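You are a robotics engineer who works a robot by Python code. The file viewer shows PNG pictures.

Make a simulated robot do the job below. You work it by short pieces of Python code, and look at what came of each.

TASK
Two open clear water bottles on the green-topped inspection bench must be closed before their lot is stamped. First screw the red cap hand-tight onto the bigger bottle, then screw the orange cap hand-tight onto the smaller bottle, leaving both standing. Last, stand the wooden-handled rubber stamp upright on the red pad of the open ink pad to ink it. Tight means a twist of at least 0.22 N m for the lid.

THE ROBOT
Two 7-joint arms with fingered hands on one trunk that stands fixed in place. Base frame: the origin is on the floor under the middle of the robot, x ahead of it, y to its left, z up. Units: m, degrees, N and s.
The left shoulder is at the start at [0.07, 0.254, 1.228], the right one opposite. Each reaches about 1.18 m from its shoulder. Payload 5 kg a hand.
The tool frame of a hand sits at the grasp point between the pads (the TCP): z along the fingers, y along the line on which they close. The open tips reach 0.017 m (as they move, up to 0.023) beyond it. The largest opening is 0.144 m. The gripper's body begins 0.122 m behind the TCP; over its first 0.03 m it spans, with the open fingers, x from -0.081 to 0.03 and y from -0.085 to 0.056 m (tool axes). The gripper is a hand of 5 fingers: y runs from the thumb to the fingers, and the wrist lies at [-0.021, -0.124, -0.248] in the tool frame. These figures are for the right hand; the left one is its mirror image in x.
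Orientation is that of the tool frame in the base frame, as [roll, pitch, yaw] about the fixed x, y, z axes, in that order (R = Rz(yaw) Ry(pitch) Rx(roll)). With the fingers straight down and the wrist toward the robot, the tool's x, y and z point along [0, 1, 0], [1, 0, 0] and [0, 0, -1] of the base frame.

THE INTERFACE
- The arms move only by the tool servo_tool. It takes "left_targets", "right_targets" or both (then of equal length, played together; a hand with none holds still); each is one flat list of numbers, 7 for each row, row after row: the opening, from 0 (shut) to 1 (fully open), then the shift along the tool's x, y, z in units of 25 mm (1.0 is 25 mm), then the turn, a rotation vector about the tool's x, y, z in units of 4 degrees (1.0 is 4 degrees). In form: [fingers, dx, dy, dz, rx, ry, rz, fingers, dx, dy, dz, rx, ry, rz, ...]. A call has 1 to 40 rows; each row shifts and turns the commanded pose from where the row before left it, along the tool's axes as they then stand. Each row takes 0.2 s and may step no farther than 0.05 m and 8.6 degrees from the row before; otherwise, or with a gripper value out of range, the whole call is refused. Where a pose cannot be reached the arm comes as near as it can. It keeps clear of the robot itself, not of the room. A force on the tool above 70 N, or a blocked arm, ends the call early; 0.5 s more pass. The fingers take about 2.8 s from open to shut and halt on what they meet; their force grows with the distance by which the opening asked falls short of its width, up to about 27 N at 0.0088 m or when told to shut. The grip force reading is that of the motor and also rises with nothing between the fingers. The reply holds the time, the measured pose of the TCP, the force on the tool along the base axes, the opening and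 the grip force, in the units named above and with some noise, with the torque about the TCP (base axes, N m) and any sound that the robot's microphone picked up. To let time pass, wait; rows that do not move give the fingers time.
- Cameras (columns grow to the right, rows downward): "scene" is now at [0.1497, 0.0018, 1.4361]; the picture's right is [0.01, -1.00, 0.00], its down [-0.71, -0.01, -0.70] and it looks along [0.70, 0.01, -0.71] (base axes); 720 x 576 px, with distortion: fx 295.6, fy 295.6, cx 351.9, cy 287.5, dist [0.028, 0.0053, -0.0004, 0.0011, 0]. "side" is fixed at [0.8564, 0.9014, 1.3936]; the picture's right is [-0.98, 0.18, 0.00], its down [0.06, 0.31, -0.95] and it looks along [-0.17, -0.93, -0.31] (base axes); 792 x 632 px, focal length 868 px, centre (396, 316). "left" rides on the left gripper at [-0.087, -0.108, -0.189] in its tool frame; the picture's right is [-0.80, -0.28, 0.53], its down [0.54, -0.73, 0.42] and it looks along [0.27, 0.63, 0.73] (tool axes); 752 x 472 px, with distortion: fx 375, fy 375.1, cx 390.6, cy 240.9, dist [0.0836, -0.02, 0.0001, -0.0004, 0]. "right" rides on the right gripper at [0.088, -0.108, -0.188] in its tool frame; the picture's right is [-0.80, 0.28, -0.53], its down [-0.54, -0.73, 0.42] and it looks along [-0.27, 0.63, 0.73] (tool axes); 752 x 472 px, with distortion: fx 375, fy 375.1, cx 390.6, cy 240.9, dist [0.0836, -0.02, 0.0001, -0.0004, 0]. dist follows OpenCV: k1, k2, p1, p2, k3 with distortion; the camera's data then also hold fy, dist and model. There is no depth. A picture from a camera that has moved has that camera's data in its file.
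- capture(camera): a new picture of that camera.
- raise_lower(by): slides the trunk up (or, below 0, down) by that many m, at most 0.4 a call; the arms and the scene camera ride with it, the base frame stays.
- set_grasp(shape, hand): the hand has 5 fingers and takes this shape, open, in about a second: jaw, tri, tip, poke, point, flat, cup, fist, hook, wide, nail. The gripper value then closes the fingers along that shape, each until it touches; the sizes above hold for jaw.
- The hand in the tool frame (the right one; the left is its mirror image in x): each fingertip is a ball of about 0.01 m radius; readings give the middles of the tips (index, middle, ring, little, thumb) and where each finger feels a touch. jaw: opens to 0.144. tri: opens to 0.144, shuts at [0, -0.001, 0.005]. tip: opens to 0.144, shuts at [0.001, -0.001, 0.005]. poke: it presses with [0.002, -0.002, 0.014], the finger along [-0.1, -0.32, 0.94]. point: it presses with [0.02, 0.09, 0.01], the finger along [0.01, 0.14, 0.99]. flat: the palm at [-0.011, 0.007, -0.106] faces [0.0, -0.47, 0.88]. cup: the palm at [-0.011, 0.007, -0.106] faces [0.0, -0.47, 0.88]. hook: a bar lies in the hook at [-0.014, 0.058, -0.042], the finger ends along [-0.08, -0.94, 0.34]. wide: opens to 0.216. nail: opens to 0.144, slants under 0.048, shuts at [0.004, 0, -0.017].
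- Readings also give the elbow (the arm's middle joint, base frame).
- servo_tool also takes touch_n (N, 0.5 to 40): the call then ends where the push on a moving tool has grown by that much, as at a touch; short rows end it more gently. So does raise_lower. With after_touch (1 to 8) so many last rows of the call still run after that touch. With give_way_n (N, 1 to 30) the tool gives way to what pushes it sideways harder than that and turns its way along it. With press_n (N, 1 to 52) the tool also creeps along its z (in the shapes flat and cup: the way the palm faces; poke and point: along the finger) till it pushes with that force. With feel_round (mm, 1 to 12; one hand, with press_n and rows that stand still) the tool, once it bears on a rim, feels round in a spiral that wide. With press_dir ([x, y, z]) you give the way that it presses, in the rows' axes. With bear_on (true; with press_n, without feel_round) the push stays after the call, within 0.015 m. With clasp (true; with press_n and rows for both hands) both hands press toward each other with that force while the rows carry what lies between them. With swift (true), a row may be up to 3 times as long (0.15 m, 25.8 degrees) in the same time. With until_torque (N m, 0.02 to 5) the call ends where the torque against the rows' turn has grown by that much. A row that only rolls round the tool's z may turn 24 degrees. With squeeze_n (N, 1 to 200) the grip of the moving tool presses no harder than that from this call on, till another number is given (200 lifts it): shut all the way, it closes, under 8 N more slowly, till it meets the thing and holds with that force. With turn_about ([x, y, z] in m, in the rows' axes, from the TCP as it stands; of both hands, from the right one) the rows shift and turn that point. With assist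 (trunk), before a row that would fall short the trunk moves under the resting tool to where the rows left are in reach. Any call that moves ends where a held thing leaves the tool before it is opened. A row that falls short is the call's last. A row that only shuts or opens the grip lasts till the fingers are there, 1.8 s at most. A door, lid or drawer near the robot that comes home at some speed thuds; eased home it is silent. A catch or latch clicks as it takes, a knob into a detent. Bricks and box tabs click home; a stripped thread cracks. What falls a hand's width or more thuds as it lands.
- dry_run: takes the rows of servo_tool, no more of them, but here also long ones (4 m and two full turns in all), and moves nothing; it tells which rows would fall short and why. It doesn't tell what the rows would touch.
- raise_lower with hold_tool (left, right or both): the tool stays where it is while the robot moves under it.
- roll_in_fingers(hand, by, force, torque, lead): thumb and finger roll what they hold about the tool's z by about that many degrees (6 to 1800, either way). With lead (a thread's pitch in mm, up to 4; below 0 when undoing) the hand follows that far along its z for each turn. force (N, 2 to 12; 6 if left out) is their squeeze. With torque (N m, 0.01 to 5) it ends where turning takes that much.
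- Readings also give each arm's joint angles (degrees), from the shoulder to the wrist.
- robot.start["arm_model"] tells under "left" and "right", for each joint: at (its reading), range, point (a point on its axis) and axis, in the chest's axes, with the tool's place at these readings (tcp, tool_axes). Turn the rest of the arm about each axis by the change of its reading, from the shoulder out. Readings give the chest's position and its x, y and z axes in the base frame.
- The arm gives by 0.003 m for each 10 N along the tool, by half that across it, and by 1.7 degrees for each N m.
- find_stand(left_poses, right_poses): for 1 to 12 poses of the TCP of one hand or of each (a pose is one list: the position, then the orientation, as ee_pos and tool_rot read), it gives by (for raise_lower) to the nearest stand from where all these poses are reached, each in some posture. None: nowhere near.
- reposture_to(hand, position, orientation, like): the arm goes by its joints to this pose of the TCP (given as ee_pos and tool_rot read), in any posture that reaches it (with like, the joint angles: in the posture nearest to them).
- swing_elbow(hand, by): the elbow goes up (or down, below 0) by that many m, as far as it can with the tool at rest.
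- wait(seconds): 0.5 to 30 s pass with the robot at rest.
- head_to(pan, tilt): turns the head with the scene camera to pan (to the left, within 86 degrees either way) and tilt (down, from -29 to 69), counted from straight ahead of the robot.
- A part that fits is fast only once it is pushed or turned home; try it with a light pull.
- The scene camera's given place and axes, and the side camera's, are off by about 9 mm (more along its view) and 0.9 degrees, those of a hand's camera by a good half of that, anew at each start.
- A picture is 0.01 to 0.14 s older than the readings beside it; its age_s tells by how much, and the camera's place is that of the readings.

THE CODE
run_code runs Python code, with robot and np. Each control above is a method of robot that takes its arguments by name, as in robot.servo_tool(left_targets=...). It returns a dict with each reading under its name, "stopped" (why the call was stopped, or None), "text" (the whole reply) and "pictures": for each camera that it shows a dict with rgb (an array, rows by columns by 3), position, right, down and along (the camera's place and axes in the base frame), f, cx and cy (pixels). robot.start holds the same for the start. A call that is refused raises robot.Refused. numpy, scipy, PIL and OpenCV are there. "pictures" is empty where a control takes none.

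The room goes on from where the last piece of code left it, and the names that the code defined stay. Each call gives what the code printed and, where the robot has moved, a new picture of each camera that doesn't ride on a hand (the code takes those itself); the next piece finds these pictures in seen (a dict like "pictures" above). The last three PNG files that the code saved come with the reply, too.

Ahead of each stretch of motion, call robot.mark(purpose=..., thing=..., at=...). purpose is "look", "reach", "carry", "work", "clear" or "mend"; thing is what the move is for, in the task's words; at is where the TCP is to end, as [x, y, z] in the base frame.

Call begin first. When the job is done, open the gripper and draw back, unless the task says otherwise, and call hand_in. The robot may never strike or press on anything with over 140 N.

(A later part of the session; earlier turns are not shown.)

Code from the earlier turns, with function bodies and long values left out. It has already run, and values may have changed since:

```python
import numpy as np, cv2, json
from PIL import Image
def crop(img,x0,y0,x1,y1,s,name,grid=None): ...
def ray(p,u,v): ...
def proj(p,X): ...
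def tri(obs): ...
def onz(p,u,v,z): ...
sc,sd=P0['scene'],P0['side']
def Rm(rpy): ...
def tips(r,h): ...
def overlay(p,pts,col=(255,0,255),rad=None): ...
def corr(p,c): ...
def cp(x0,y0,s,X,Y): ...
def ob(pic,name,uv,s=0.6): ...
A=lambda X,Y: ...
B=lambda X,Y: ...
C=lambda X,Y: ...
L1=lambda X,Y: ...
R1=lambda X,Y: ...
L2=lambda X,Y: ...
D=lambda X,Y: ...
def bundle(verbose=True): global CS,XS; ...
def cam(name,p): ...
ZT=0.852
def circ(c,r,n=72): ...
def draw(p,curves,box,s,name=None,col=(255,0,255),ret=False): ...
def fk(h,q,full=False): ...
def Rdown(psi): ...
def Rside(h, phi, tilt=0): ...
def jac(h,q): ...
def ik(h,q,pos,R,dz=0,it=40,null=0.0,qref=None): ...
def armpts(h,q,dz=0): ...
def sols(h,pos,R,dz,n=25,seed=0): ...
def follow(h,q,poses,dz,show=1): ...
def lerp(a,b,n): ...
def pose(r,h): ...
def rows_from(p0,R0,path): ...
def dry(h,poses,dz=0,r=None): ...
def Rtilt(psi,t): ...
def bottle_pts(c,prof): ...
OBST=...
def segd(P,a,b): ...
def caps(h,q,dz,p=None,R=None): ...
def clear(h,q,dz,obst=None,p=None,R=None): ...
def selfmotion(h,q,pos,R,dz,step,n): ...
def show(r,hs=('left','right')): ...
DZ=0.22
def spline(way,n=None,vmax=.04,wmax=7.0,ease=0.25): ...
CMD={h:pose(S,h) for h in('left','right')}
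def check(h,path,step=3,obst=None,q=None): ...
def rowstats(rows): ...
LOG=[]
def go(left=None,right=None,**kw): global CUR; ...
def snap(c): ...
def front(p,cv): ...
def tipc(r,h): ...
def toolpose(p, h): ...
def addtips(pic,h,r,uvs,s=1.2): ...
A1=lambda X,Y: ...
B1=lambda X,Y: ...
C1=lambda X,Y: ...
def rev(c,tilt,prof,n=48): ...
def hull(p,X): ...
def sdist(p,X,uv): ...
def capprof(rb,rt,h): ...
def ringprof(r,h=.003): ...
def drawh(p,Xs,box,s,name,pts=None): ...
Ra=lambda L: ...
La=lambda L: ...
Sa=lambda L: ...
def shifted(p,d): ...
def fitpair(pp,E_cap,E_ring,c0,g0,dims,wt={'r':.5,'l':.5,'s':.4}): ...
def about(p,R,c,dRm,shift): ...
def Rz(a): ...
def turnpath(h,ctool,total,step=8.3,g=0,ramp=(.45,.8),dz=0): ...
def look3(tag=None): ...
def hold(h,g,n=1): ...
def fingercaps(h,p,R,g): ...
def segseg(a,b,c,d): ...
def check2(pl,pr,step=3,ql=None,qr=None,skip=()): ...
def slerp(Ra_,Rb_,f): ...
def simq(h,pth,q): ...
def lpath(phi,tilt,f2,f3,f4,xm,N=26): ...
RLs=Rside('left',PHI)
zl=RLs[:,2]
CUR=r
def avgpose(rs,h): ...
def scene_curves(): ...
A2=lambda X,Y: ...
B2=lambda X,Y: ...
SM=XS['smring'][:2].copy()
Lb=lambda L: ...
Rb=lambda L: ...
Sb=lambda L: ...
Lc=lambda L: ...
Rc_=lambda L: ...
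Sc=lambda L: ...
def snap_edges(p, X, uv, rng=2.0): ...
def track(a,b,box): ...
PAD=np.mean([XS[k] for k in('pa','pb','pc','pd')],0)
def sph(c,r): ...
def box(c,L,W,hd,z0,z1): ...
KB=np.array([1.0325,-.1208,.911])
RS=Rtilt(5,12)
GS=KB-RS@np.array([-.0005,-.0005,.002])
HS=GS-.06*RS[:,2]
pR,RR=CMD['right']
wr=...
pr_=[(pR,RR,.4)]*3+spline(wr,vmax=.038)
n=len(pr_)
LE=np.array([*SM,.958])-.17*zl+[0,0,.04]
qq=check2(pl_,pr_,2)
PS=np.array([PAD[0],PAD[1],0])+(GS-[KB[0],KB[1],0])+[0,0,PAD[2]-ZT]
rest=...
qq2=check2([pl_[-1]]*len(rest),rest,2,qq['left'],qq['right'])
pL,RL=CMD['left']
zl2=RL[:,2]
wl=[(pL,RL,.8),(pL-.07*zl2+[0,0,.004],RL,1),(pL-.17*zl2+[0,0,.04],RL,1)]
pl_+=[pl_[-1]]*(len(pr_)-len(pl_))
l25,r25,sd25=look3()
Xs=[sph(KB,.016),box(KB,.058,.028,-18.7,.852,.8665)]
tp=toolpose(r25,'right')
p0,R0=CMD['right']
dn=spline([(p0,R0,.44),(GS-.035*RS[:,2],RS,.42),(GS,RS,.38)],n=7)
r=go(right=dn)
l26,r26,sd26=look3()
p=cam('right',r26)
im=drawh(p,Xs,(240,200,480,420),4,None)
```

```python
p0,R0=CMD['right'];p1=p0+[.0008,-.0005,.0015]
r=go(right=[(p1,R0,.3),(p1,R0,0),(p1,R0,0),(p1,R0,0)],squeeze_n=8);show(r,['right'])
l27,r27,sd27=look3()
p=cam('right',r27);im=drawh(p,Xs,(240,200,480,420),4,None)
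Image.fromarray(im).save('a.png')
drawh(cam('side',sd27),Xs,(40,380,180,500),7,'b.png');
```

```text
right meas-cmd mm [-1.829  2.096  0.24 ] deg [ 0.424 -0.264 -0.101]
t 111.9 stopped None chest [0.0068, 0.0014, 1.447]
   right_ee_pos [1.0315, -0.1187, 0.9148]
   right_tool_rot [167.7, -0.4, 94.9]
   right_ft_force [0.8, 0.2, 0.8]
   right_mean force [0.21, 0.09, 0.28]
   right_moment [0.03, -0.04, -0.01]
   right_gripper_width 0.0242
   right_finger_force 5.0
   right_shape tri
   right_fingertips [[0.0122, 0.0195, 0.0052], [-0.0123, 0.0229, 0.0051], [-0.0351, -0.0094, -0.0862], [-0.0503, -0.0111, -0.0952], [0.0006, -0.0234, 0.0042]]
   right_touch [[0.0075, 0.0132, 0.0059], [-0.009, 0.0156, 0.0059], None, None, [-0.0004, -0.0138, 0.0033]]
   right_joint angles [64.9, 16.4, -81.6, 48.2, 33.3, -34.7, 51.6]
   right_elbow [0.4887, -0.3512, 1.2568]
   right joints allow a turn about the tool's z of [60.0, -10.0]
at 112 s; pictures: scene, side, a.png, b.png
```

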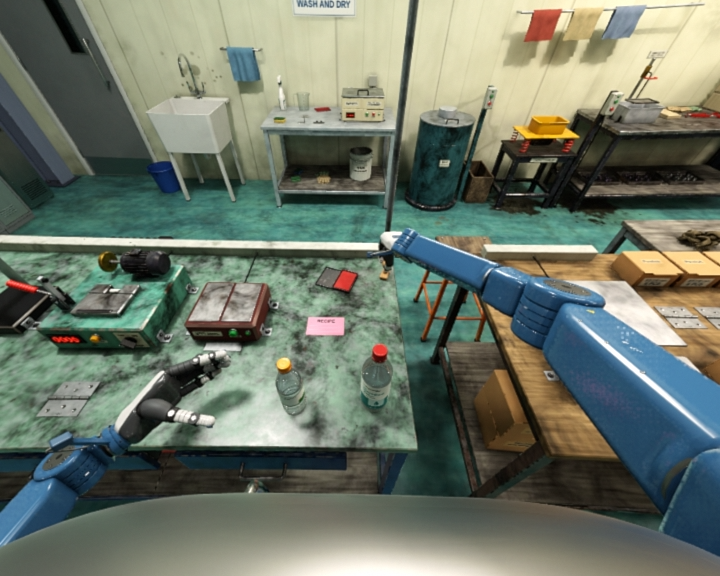

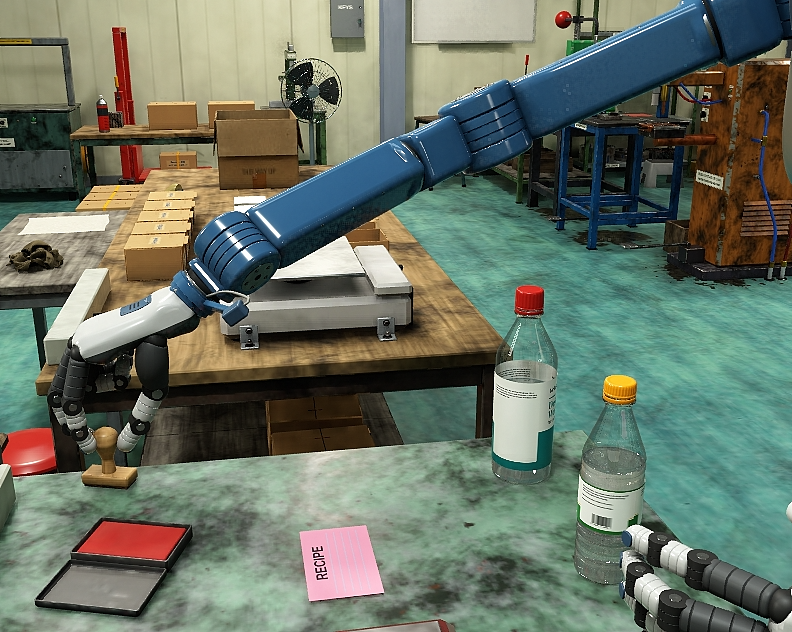

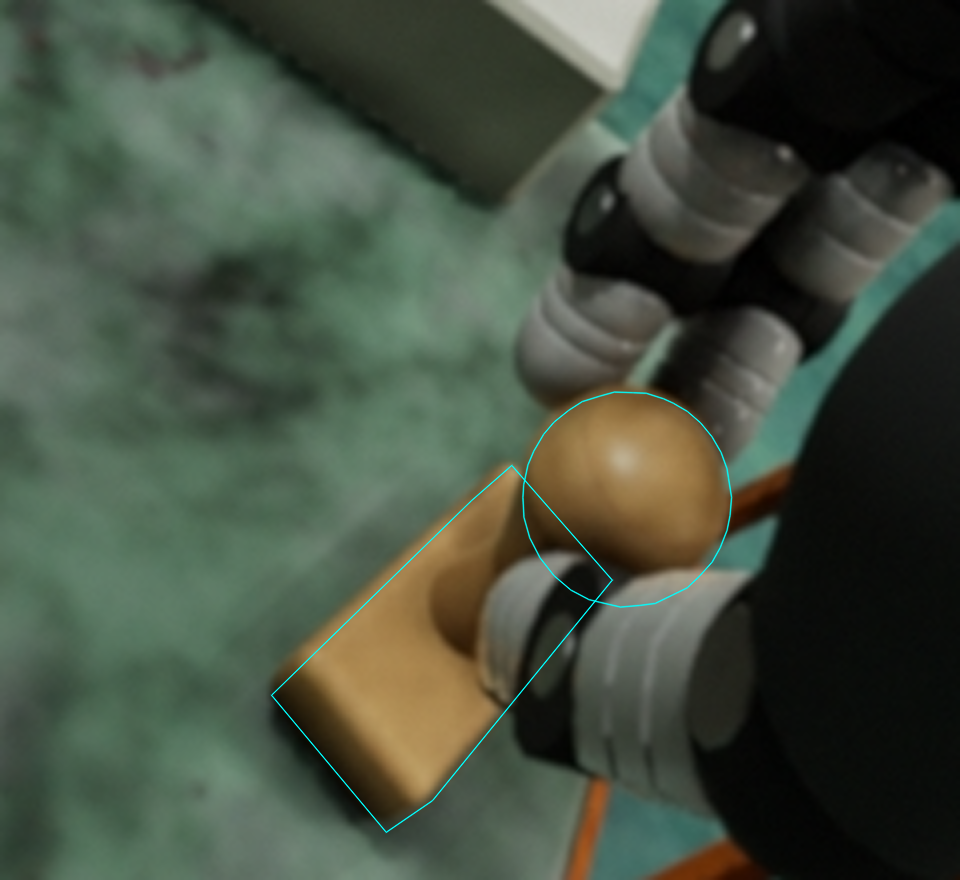

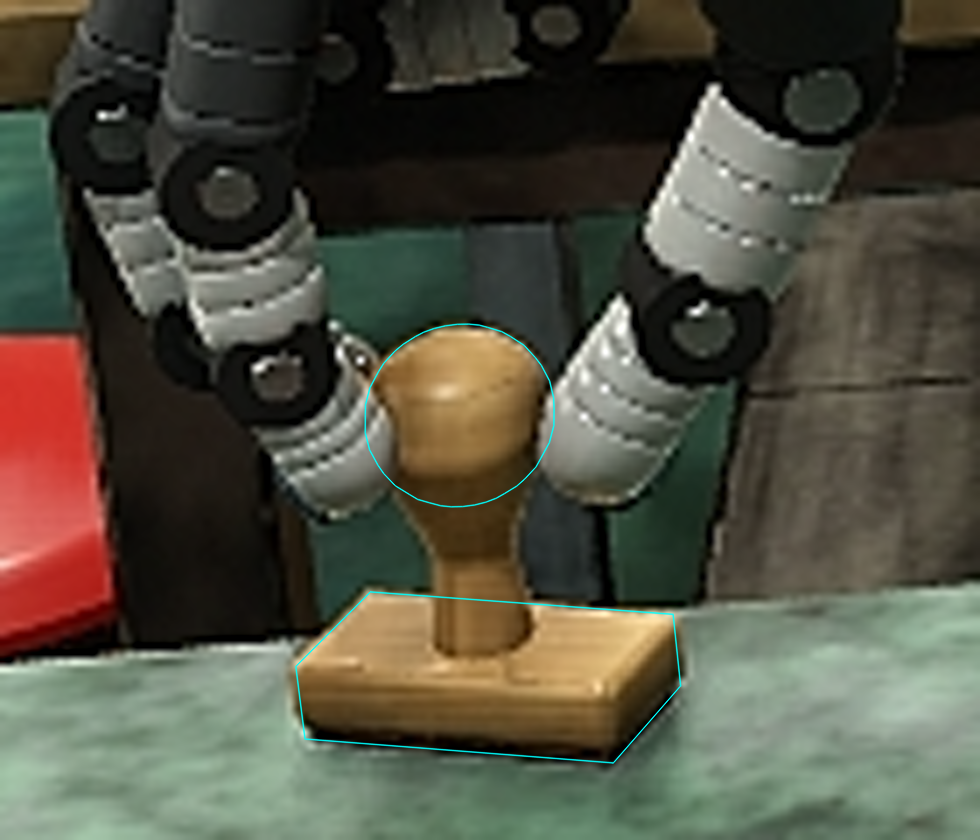

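```python
p0,R0=CMD['right'];dxy=np.array([PAD[0]-KB[0]-.0005,PAD[1]-KB[1]-.0005,0]);lift=PAD[2]-ZT
w=[(p0,R0,0),(p0+dxy*.03+[0,0,.022],R0,0),(p0+dxy*.3+[0,0,.042],R0,0),(p0+dxy*.85+[0,0,.036],R0,0),(p0+dxy+[0,0,lift+.008],R0,0)]
pth=spline(w,vmax=.018)
print(len(pth));check('right',pth,0)
robot.mark(purpose='carry',thing='rubber stamp',at=[float(v) for v in p0+dxy+[0,0,lift]])
r=go(right=pth);show(r,['right'])
l28,r28,sd28=look3()
K2=np.array([PAD[0],PAD[1],KB[2]+lift+.008])
Xs2=[sph(K2,.016),box(K2,.058,.028,-18.7,PAD[2]+.008,PAD[2]+.0225),np.array([XS[k] for k in('pa','pb','pc','pd')])]
drawh(cam('right',r28),Xs2,(200,200,480,470),4,'a.png');drawh(cam('side',sd28),Xs2,(30,430,220,620),6,'b.png');
```

```text
14
right worst (np.float64(0.065), 'palm', 'pole')
right meas-cmd mm [-1.54   1.189  0.916] deg [ 0.424 -0.264 -0.101]
t 115.5 stopped None chest [0.0056, 0.0035, 1.4473]
   right_ee_pos [0.9875, 0.0384, 0.9347]
   right_tool_rot [167.7, -0.4, 94.9]
   right_ft_force [0.2, 0.6, 0.8]
   right_moment [0.0, -0.03, 0.02]
   right_gripper_width 0.0228
   right_finger_force 7.8
   right_shape tri
   right_fingertips [[0.0116, 0.019, 0.0063], [-0.0128, 0.0222, 0.0056], [-0.0356, -0.0068, -0.0926], [-0.0518, -0.0079, -0.1004], [0.0006, -0.0234, 0.0042]]
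   right_touch [[0.0067, 0.0133, 0.0067], [-0.0092, 0.0148, 0.0057], None, None, [-0.0015, -0.0136, 0.0032]]
   right_joint angles [64.9, 7.7, -82.5, 53.3, 23.7, -46.1, 63.7]
   right_elbow [0.4937, -0.2816, 1.2564]
   right joints allow a turn about the tool's z of [50.0, -30.0]
at 116 s; pictures: scene, side, a.png, b.png
```

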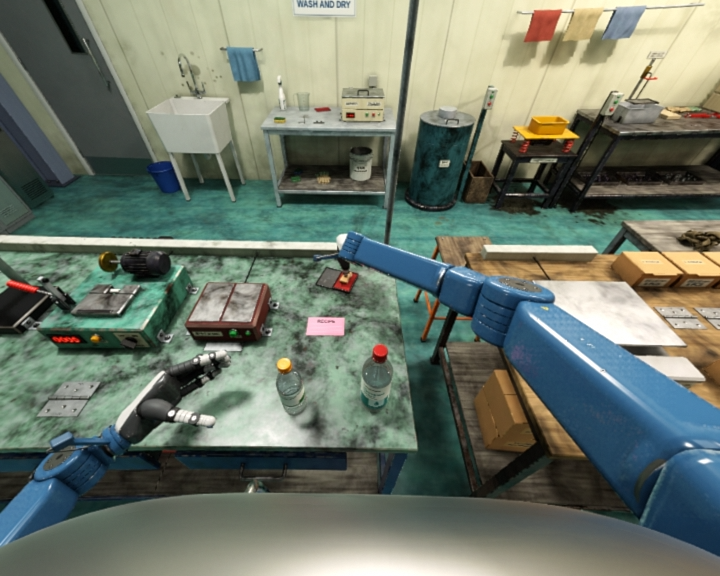

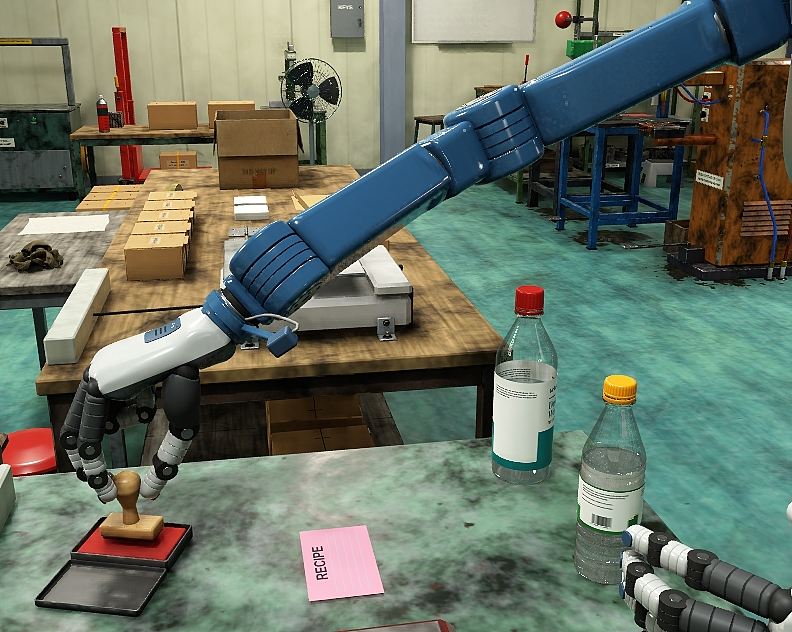

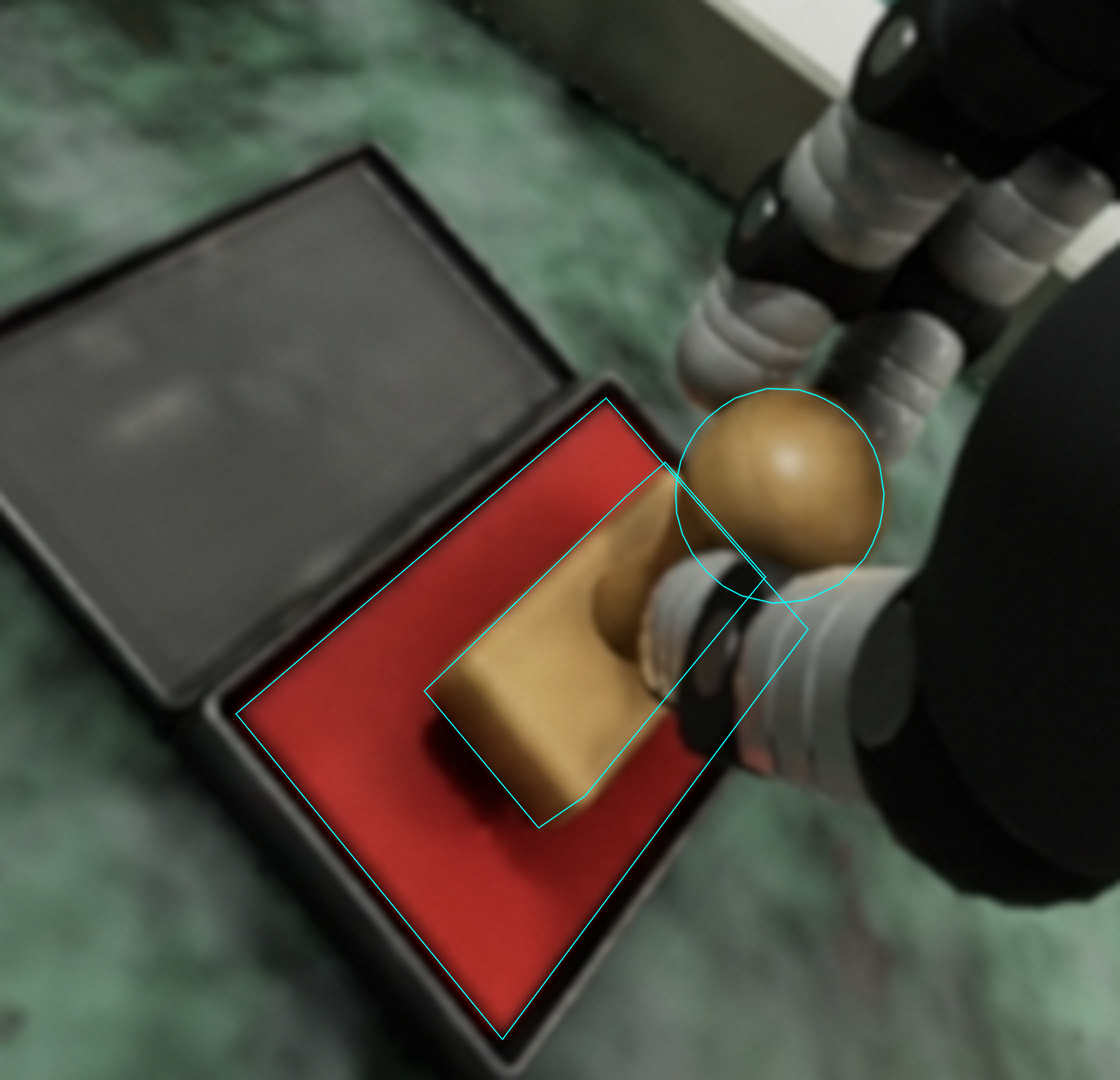

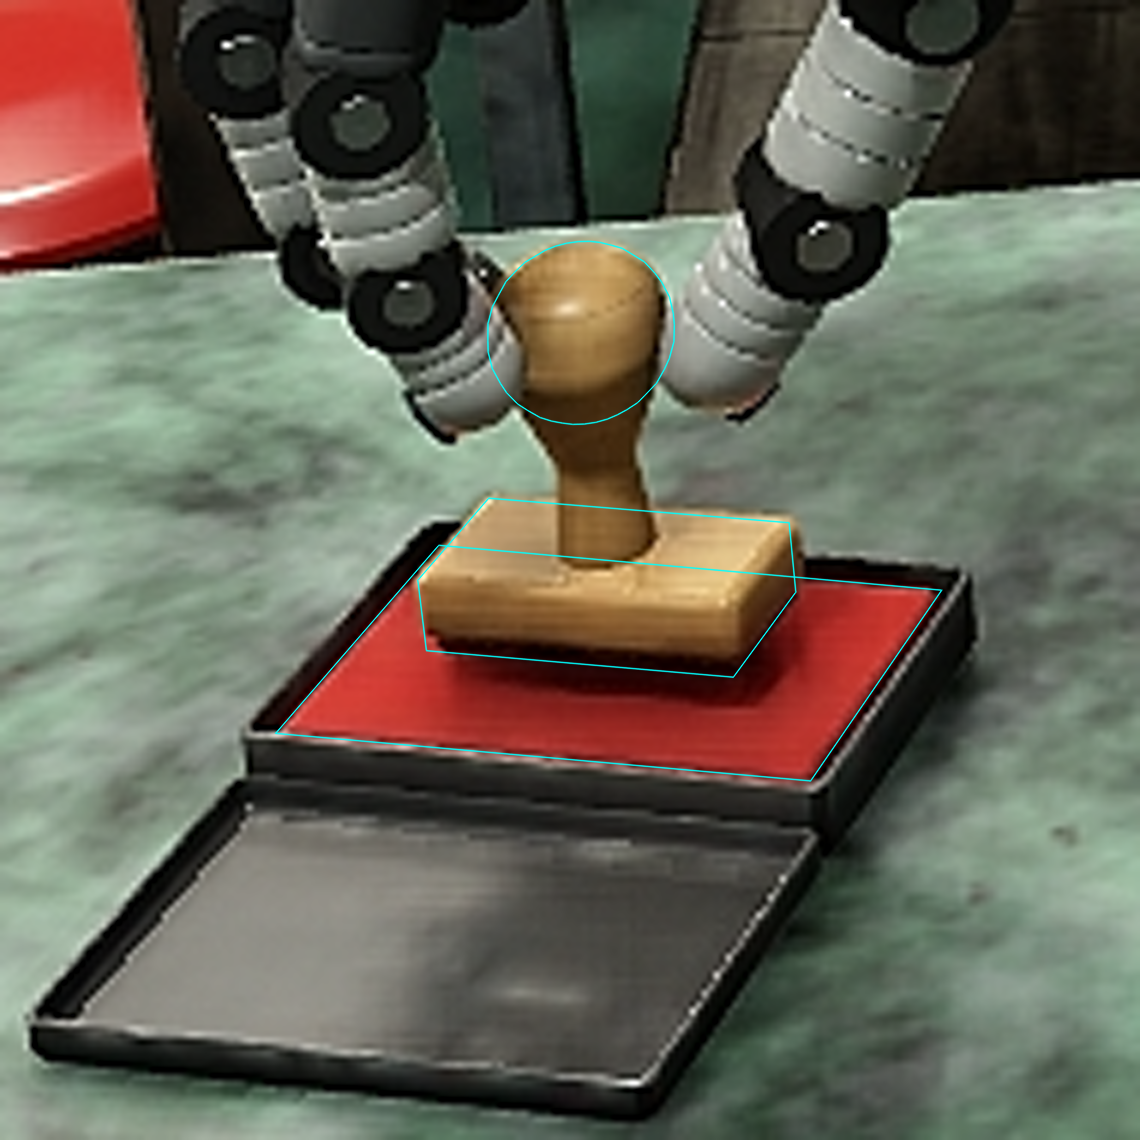

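```python
p0,R0=CMD['right']
r=go(right=[(p0+[0,0,-z],R0,0) for z in(.003,.006,.008,.0095,.011,.0125,.014,.0155)],touch_n=3);show(r,['right'])
sd29,_=snap('side')
K2=np.array([PAD[0],PAD[1],KB[2]+lift])
Xs2=[sph(K2,.016),box(K2,.058,.028,-18.7,PAD[2],PAD[2]+.0145)]
drawh(cam('side',sd29),Xs2,(30,430,220,620),6,'b.png');
```

```text
right meas-cmd mm [-1.54   1.089  9.716] deg [ 0.424 -0.264 -0.101]
t 119.2 stopped stopped in row 4 (right hand): the force on the tool changed by as much as was asked; the commanded pose now lies on the row's line, as far along as the tool got chest [0.0055, 0.0035, 1.4473]
   right_ee_pos [0.9875, 0.0383, 0.928]
   right_tool_rot [167.7, -0.4, 94.9]
   right_ft_force [0.0, 0.5, 1.2]
   right_moment [-0.02, -0.04, -0.03]
   right_gripper_width 0.022
   right_finger_force 8.0
   right_shape tri
   right_fingertips [[0.0116, 0.019, 0.0063], [-0.0128, 0.0222, 0.0056], [-0.0356, -0.0068, -0.0926], [-0.0518, -0.0079, -0.1004], [0.0006, -0.0234, 0.0042]]
   right_touch [[0.0068, 0.0115, 0.0062], [-0.0091, 0.0152, 0.0047], None, None, [-0.001, -0.0137, 0.0025]]
   right_joint angles [64.5, 7.4, -82.3, 52.5, 23.3, -45.5, 63.6]
   right_elbow [0.4953, -0.2801, 1.2514]
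   right joints allow a turn about the tool's z of [50.0, -30.0]
  * stopped in row 4 (right hand) the force on the tool changed by as much as was asked; the commanded pose now lies on the row's line, as far along as the tool got
at 120 s; pictures: scene, side, b.png
```

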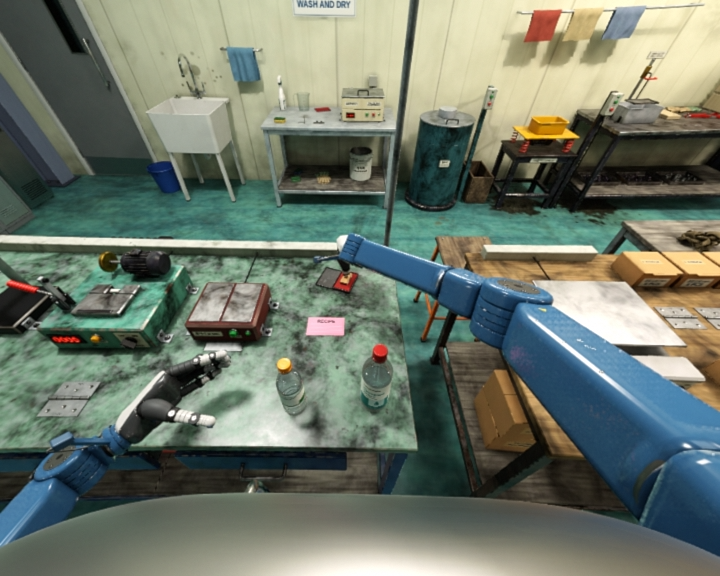

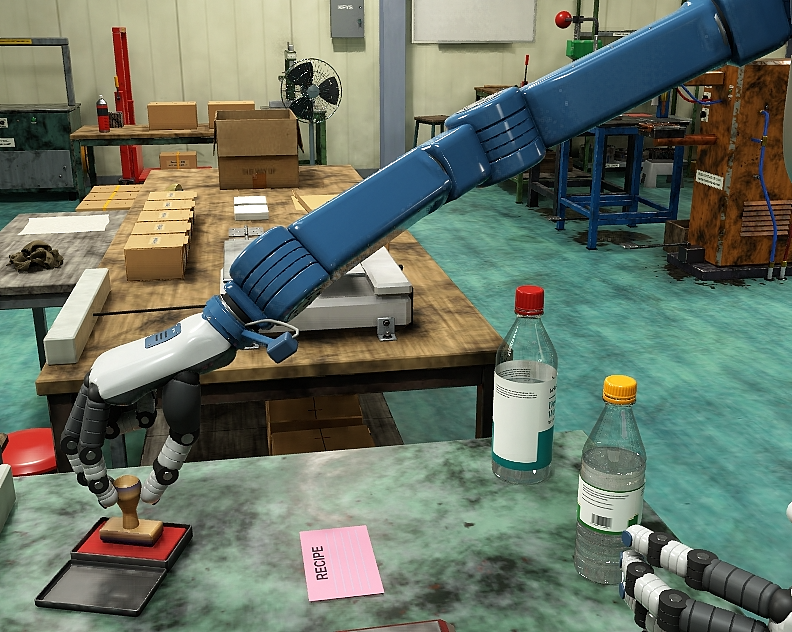

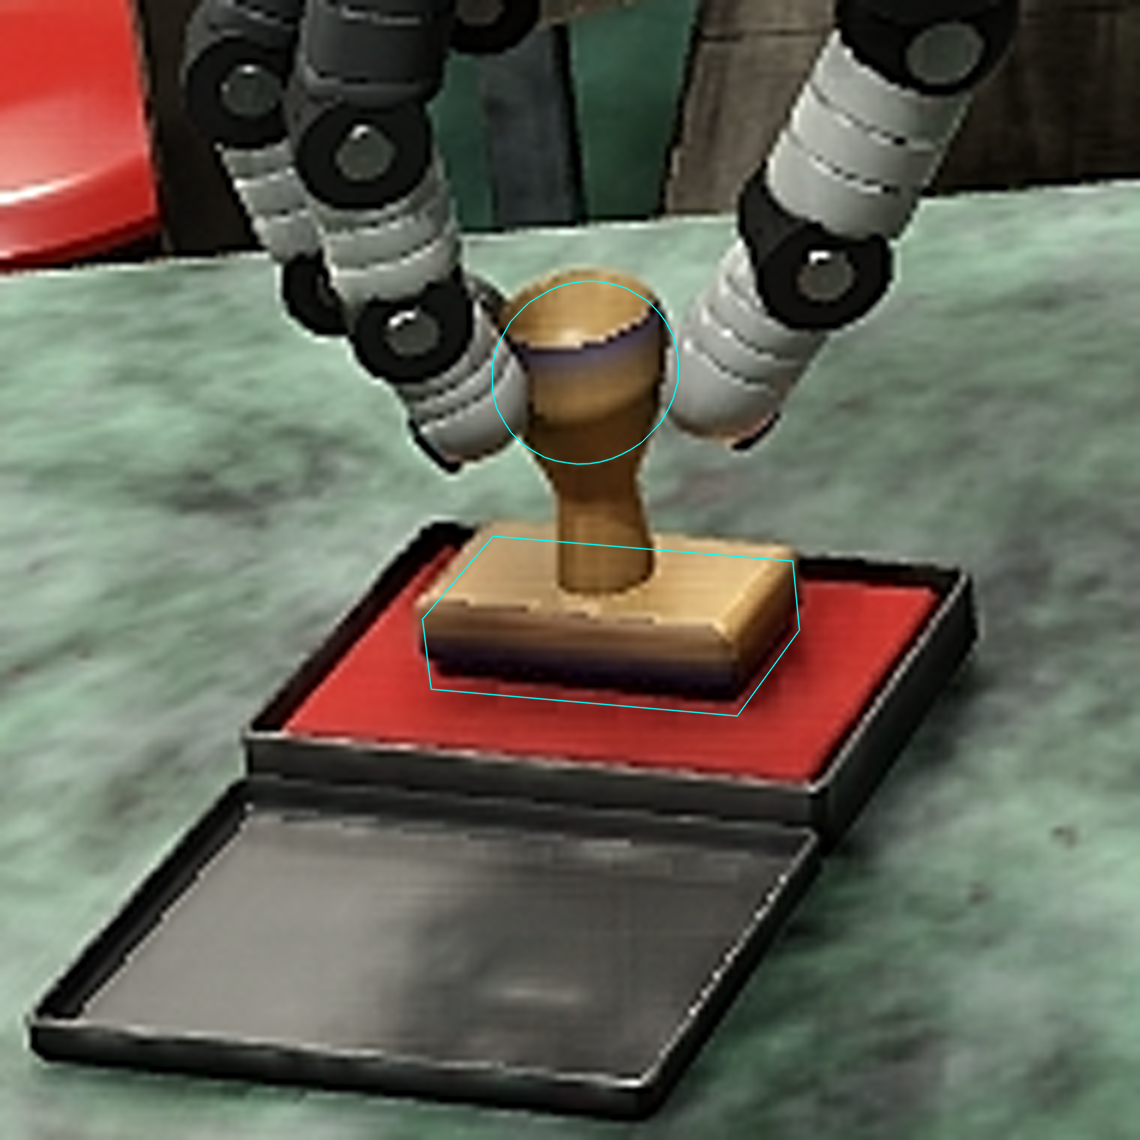

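```python
p0,R0=CMD['right'];E=p0+[-.06,-.02,.16]
pth=[(p0,R0,.42)]*4+spline([(p0,R0,.42),(p0-.05*R0[:,2],R0,.6),(E,R0,1)],vmax=.028)
check('right',pth,0)
robot.mark(purpose='clear',thing='rubber stamp',at=[float(v) for v in E])
r=go(right=pth);show(r)
l30,r30,sd30=look3();sc30,_=snap('scene')
crop(sd30['rgb'],20,440,220,630,5,'a.png')
Image.fromarray(r30['rgb']).resize((1504,944)).save('b.png')
Image.fromarray(np.hstack([cv2.resize(p['rgb'][270:600,470:680],None,fx=3,fy=3,interpolation=cv2.INTER_CUBIC) for p in(sd,sd30)])).save('c.png')
print([k for x_ in LOG for k in x_ if 'sound' in k.lower() or 'heard' in k.lower()], [l for x_ in LOG for l in x_['text'].split('\n') if any(w in l.lower() for w in('sound','crack','thud','click','heard'))])
```

```text
right worst (np.float64(0.122), 'fore', 'big')
right meas-cmd mm [-1.2  0.4 -1.5] deg [ 0.009 -0.1   -0.001]
t 123.9 stopped None chest [0.007, 0.0024, 1.4471]
   left_ee_pos [0.4743, 0.3295, 0.9979]
   left_tool_rot [58.2, 89.9, -23.1]
   left_ft_force [1.0, -0.8, -0.3]
   left_moment [-0.02, 0.01, -0.02]
   left_gripper_width 0.1372
   left_finger_force 0.1
   left_shape jaw
   left_fingertips [[-0.0095, 0.0804, 0.0043], [0.0152, 0.0815, 0.0064], [0.0386, 0.0828, 0.0005], [0.0607, 0.079, -0.0257], [-0.0003, -0.0825, 0.0022]]
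   left_joint angles [-32.4, 35.7, 11.0, 104.6, 141.5, -46.2, -20.4]
   left_elbow [-0.1025, 0.5312, 1.1123]
   right_ee_pos [0.9263, 0.0187, 1.0865]
   right_tool_rot [167.6, -0.4, 94.9]
   right_ft_force [0.6, -0.7, 0.0]
   right_moment [-0.01, 0.01, 0.0]
   right_gripper_width 0.1085
   right_finger_force 0.2
   right_shape tri
   right_fingertips [[0.0116, 0.0641, 0.0055], [-0.0111, 0.0636, 0.0056], [-0.0348, -0.0103, -0.0781], [-0.0509, -0.0115, -0.0876], [0.0001, -0.0646, 0.0052]]
   right_joint angles [71.0, 19.2, -78.9, 80.7, 28.4, -64.6, 64.4]
   right_elbow [0.4998, -0.3764, 1.3081]
   right joints allow a turn about the tool's z of [100.0, -110.0]
[] []
at 124 s; pictures: scene, side, a.png, b.png, c.png
```

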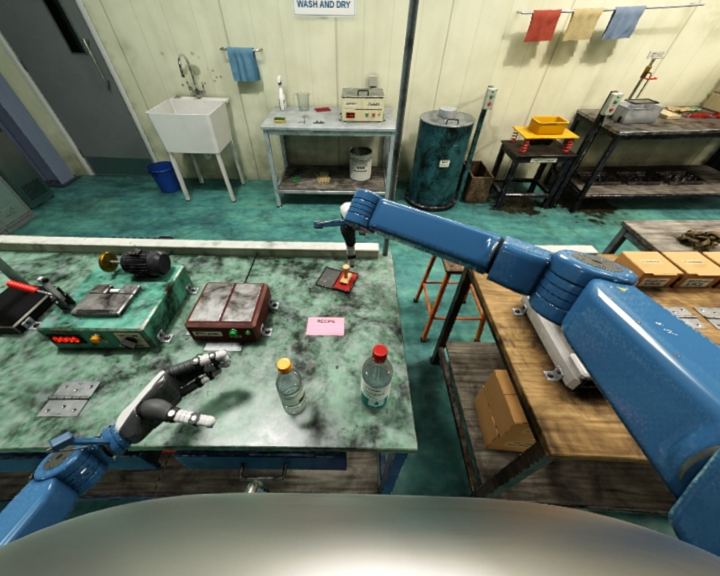

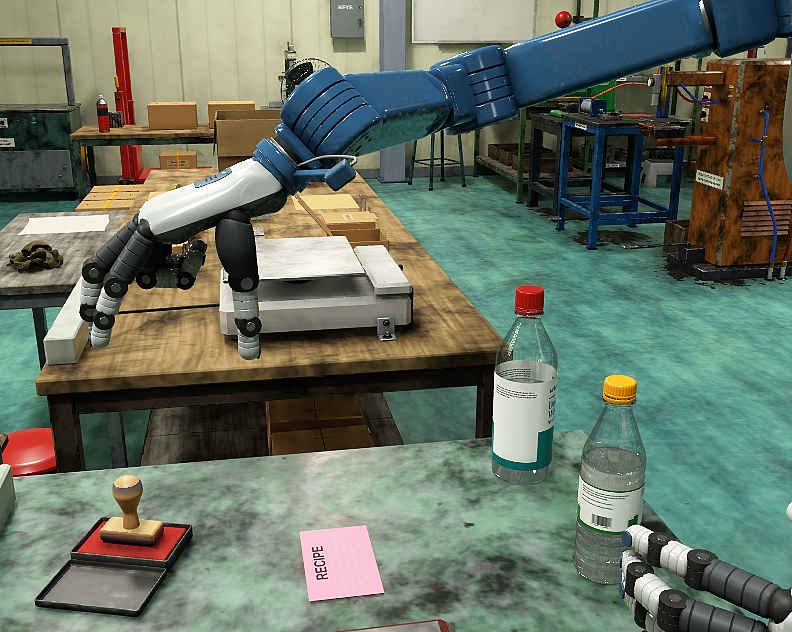

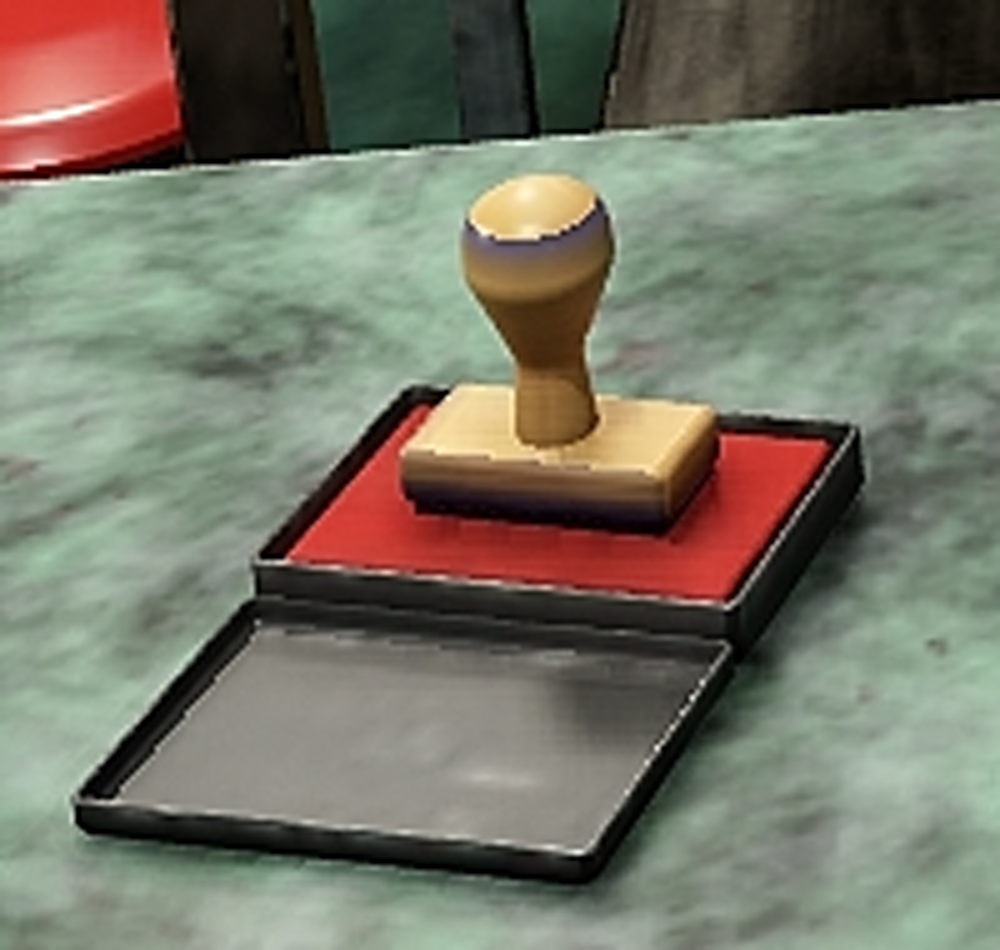

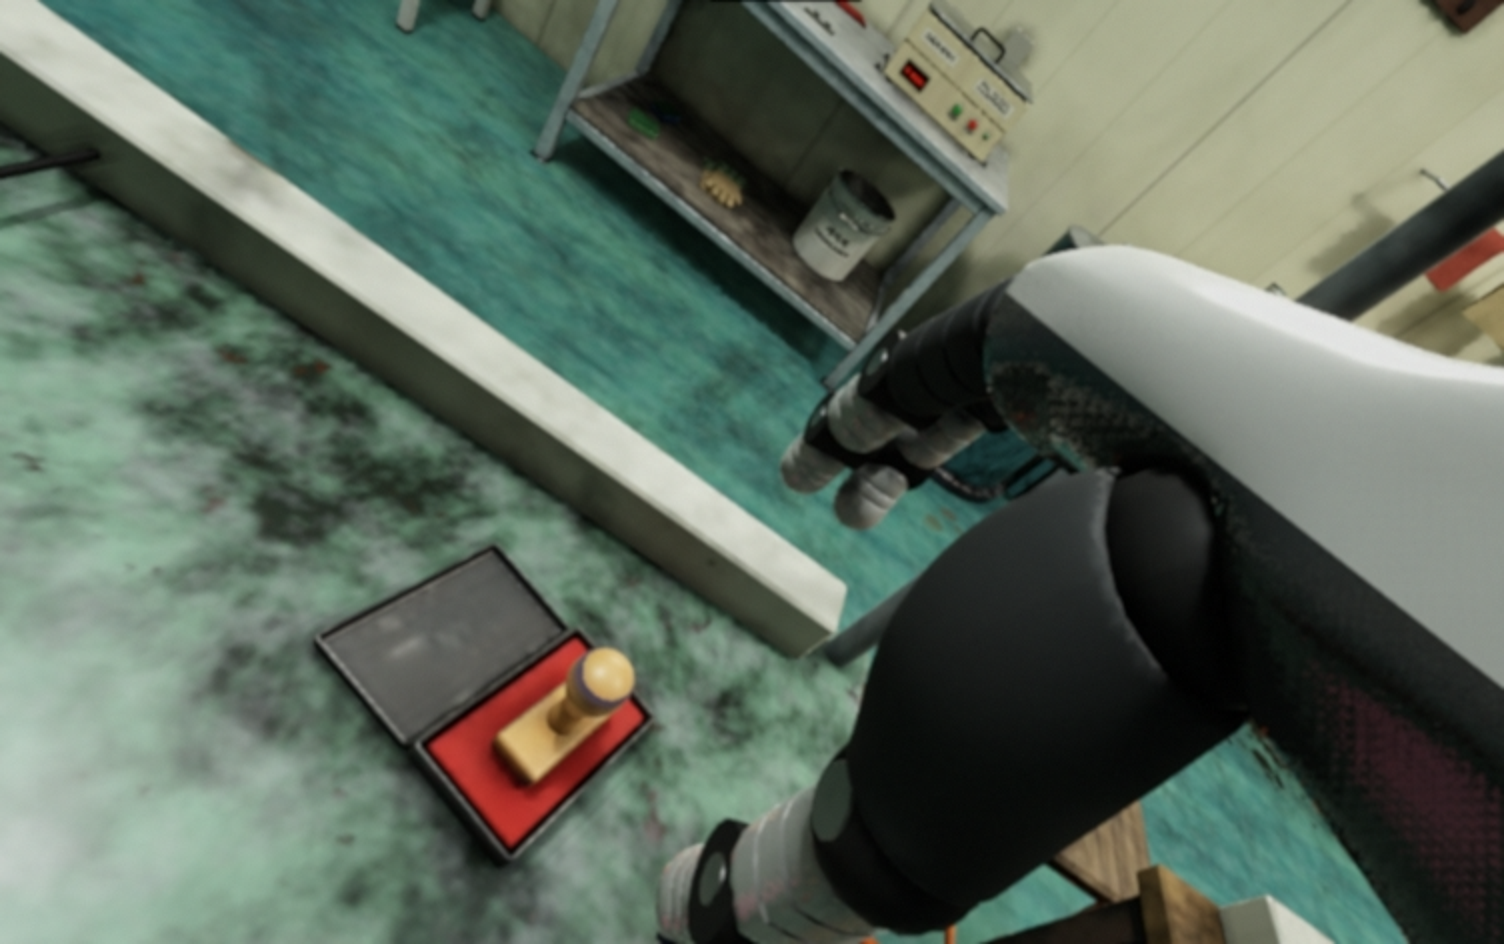

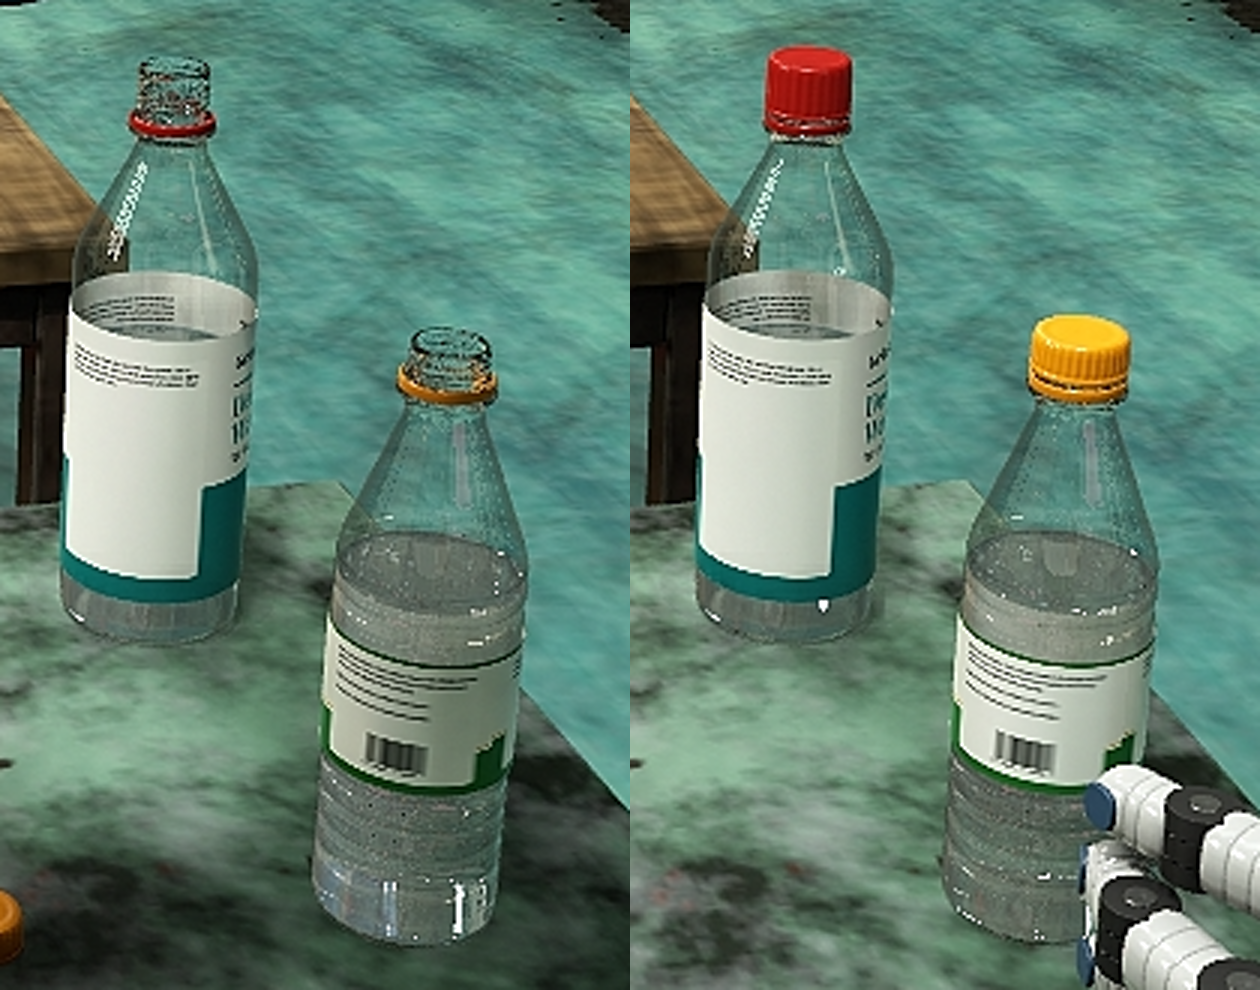

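Request:
hand_in()

```text
Handed in.
```

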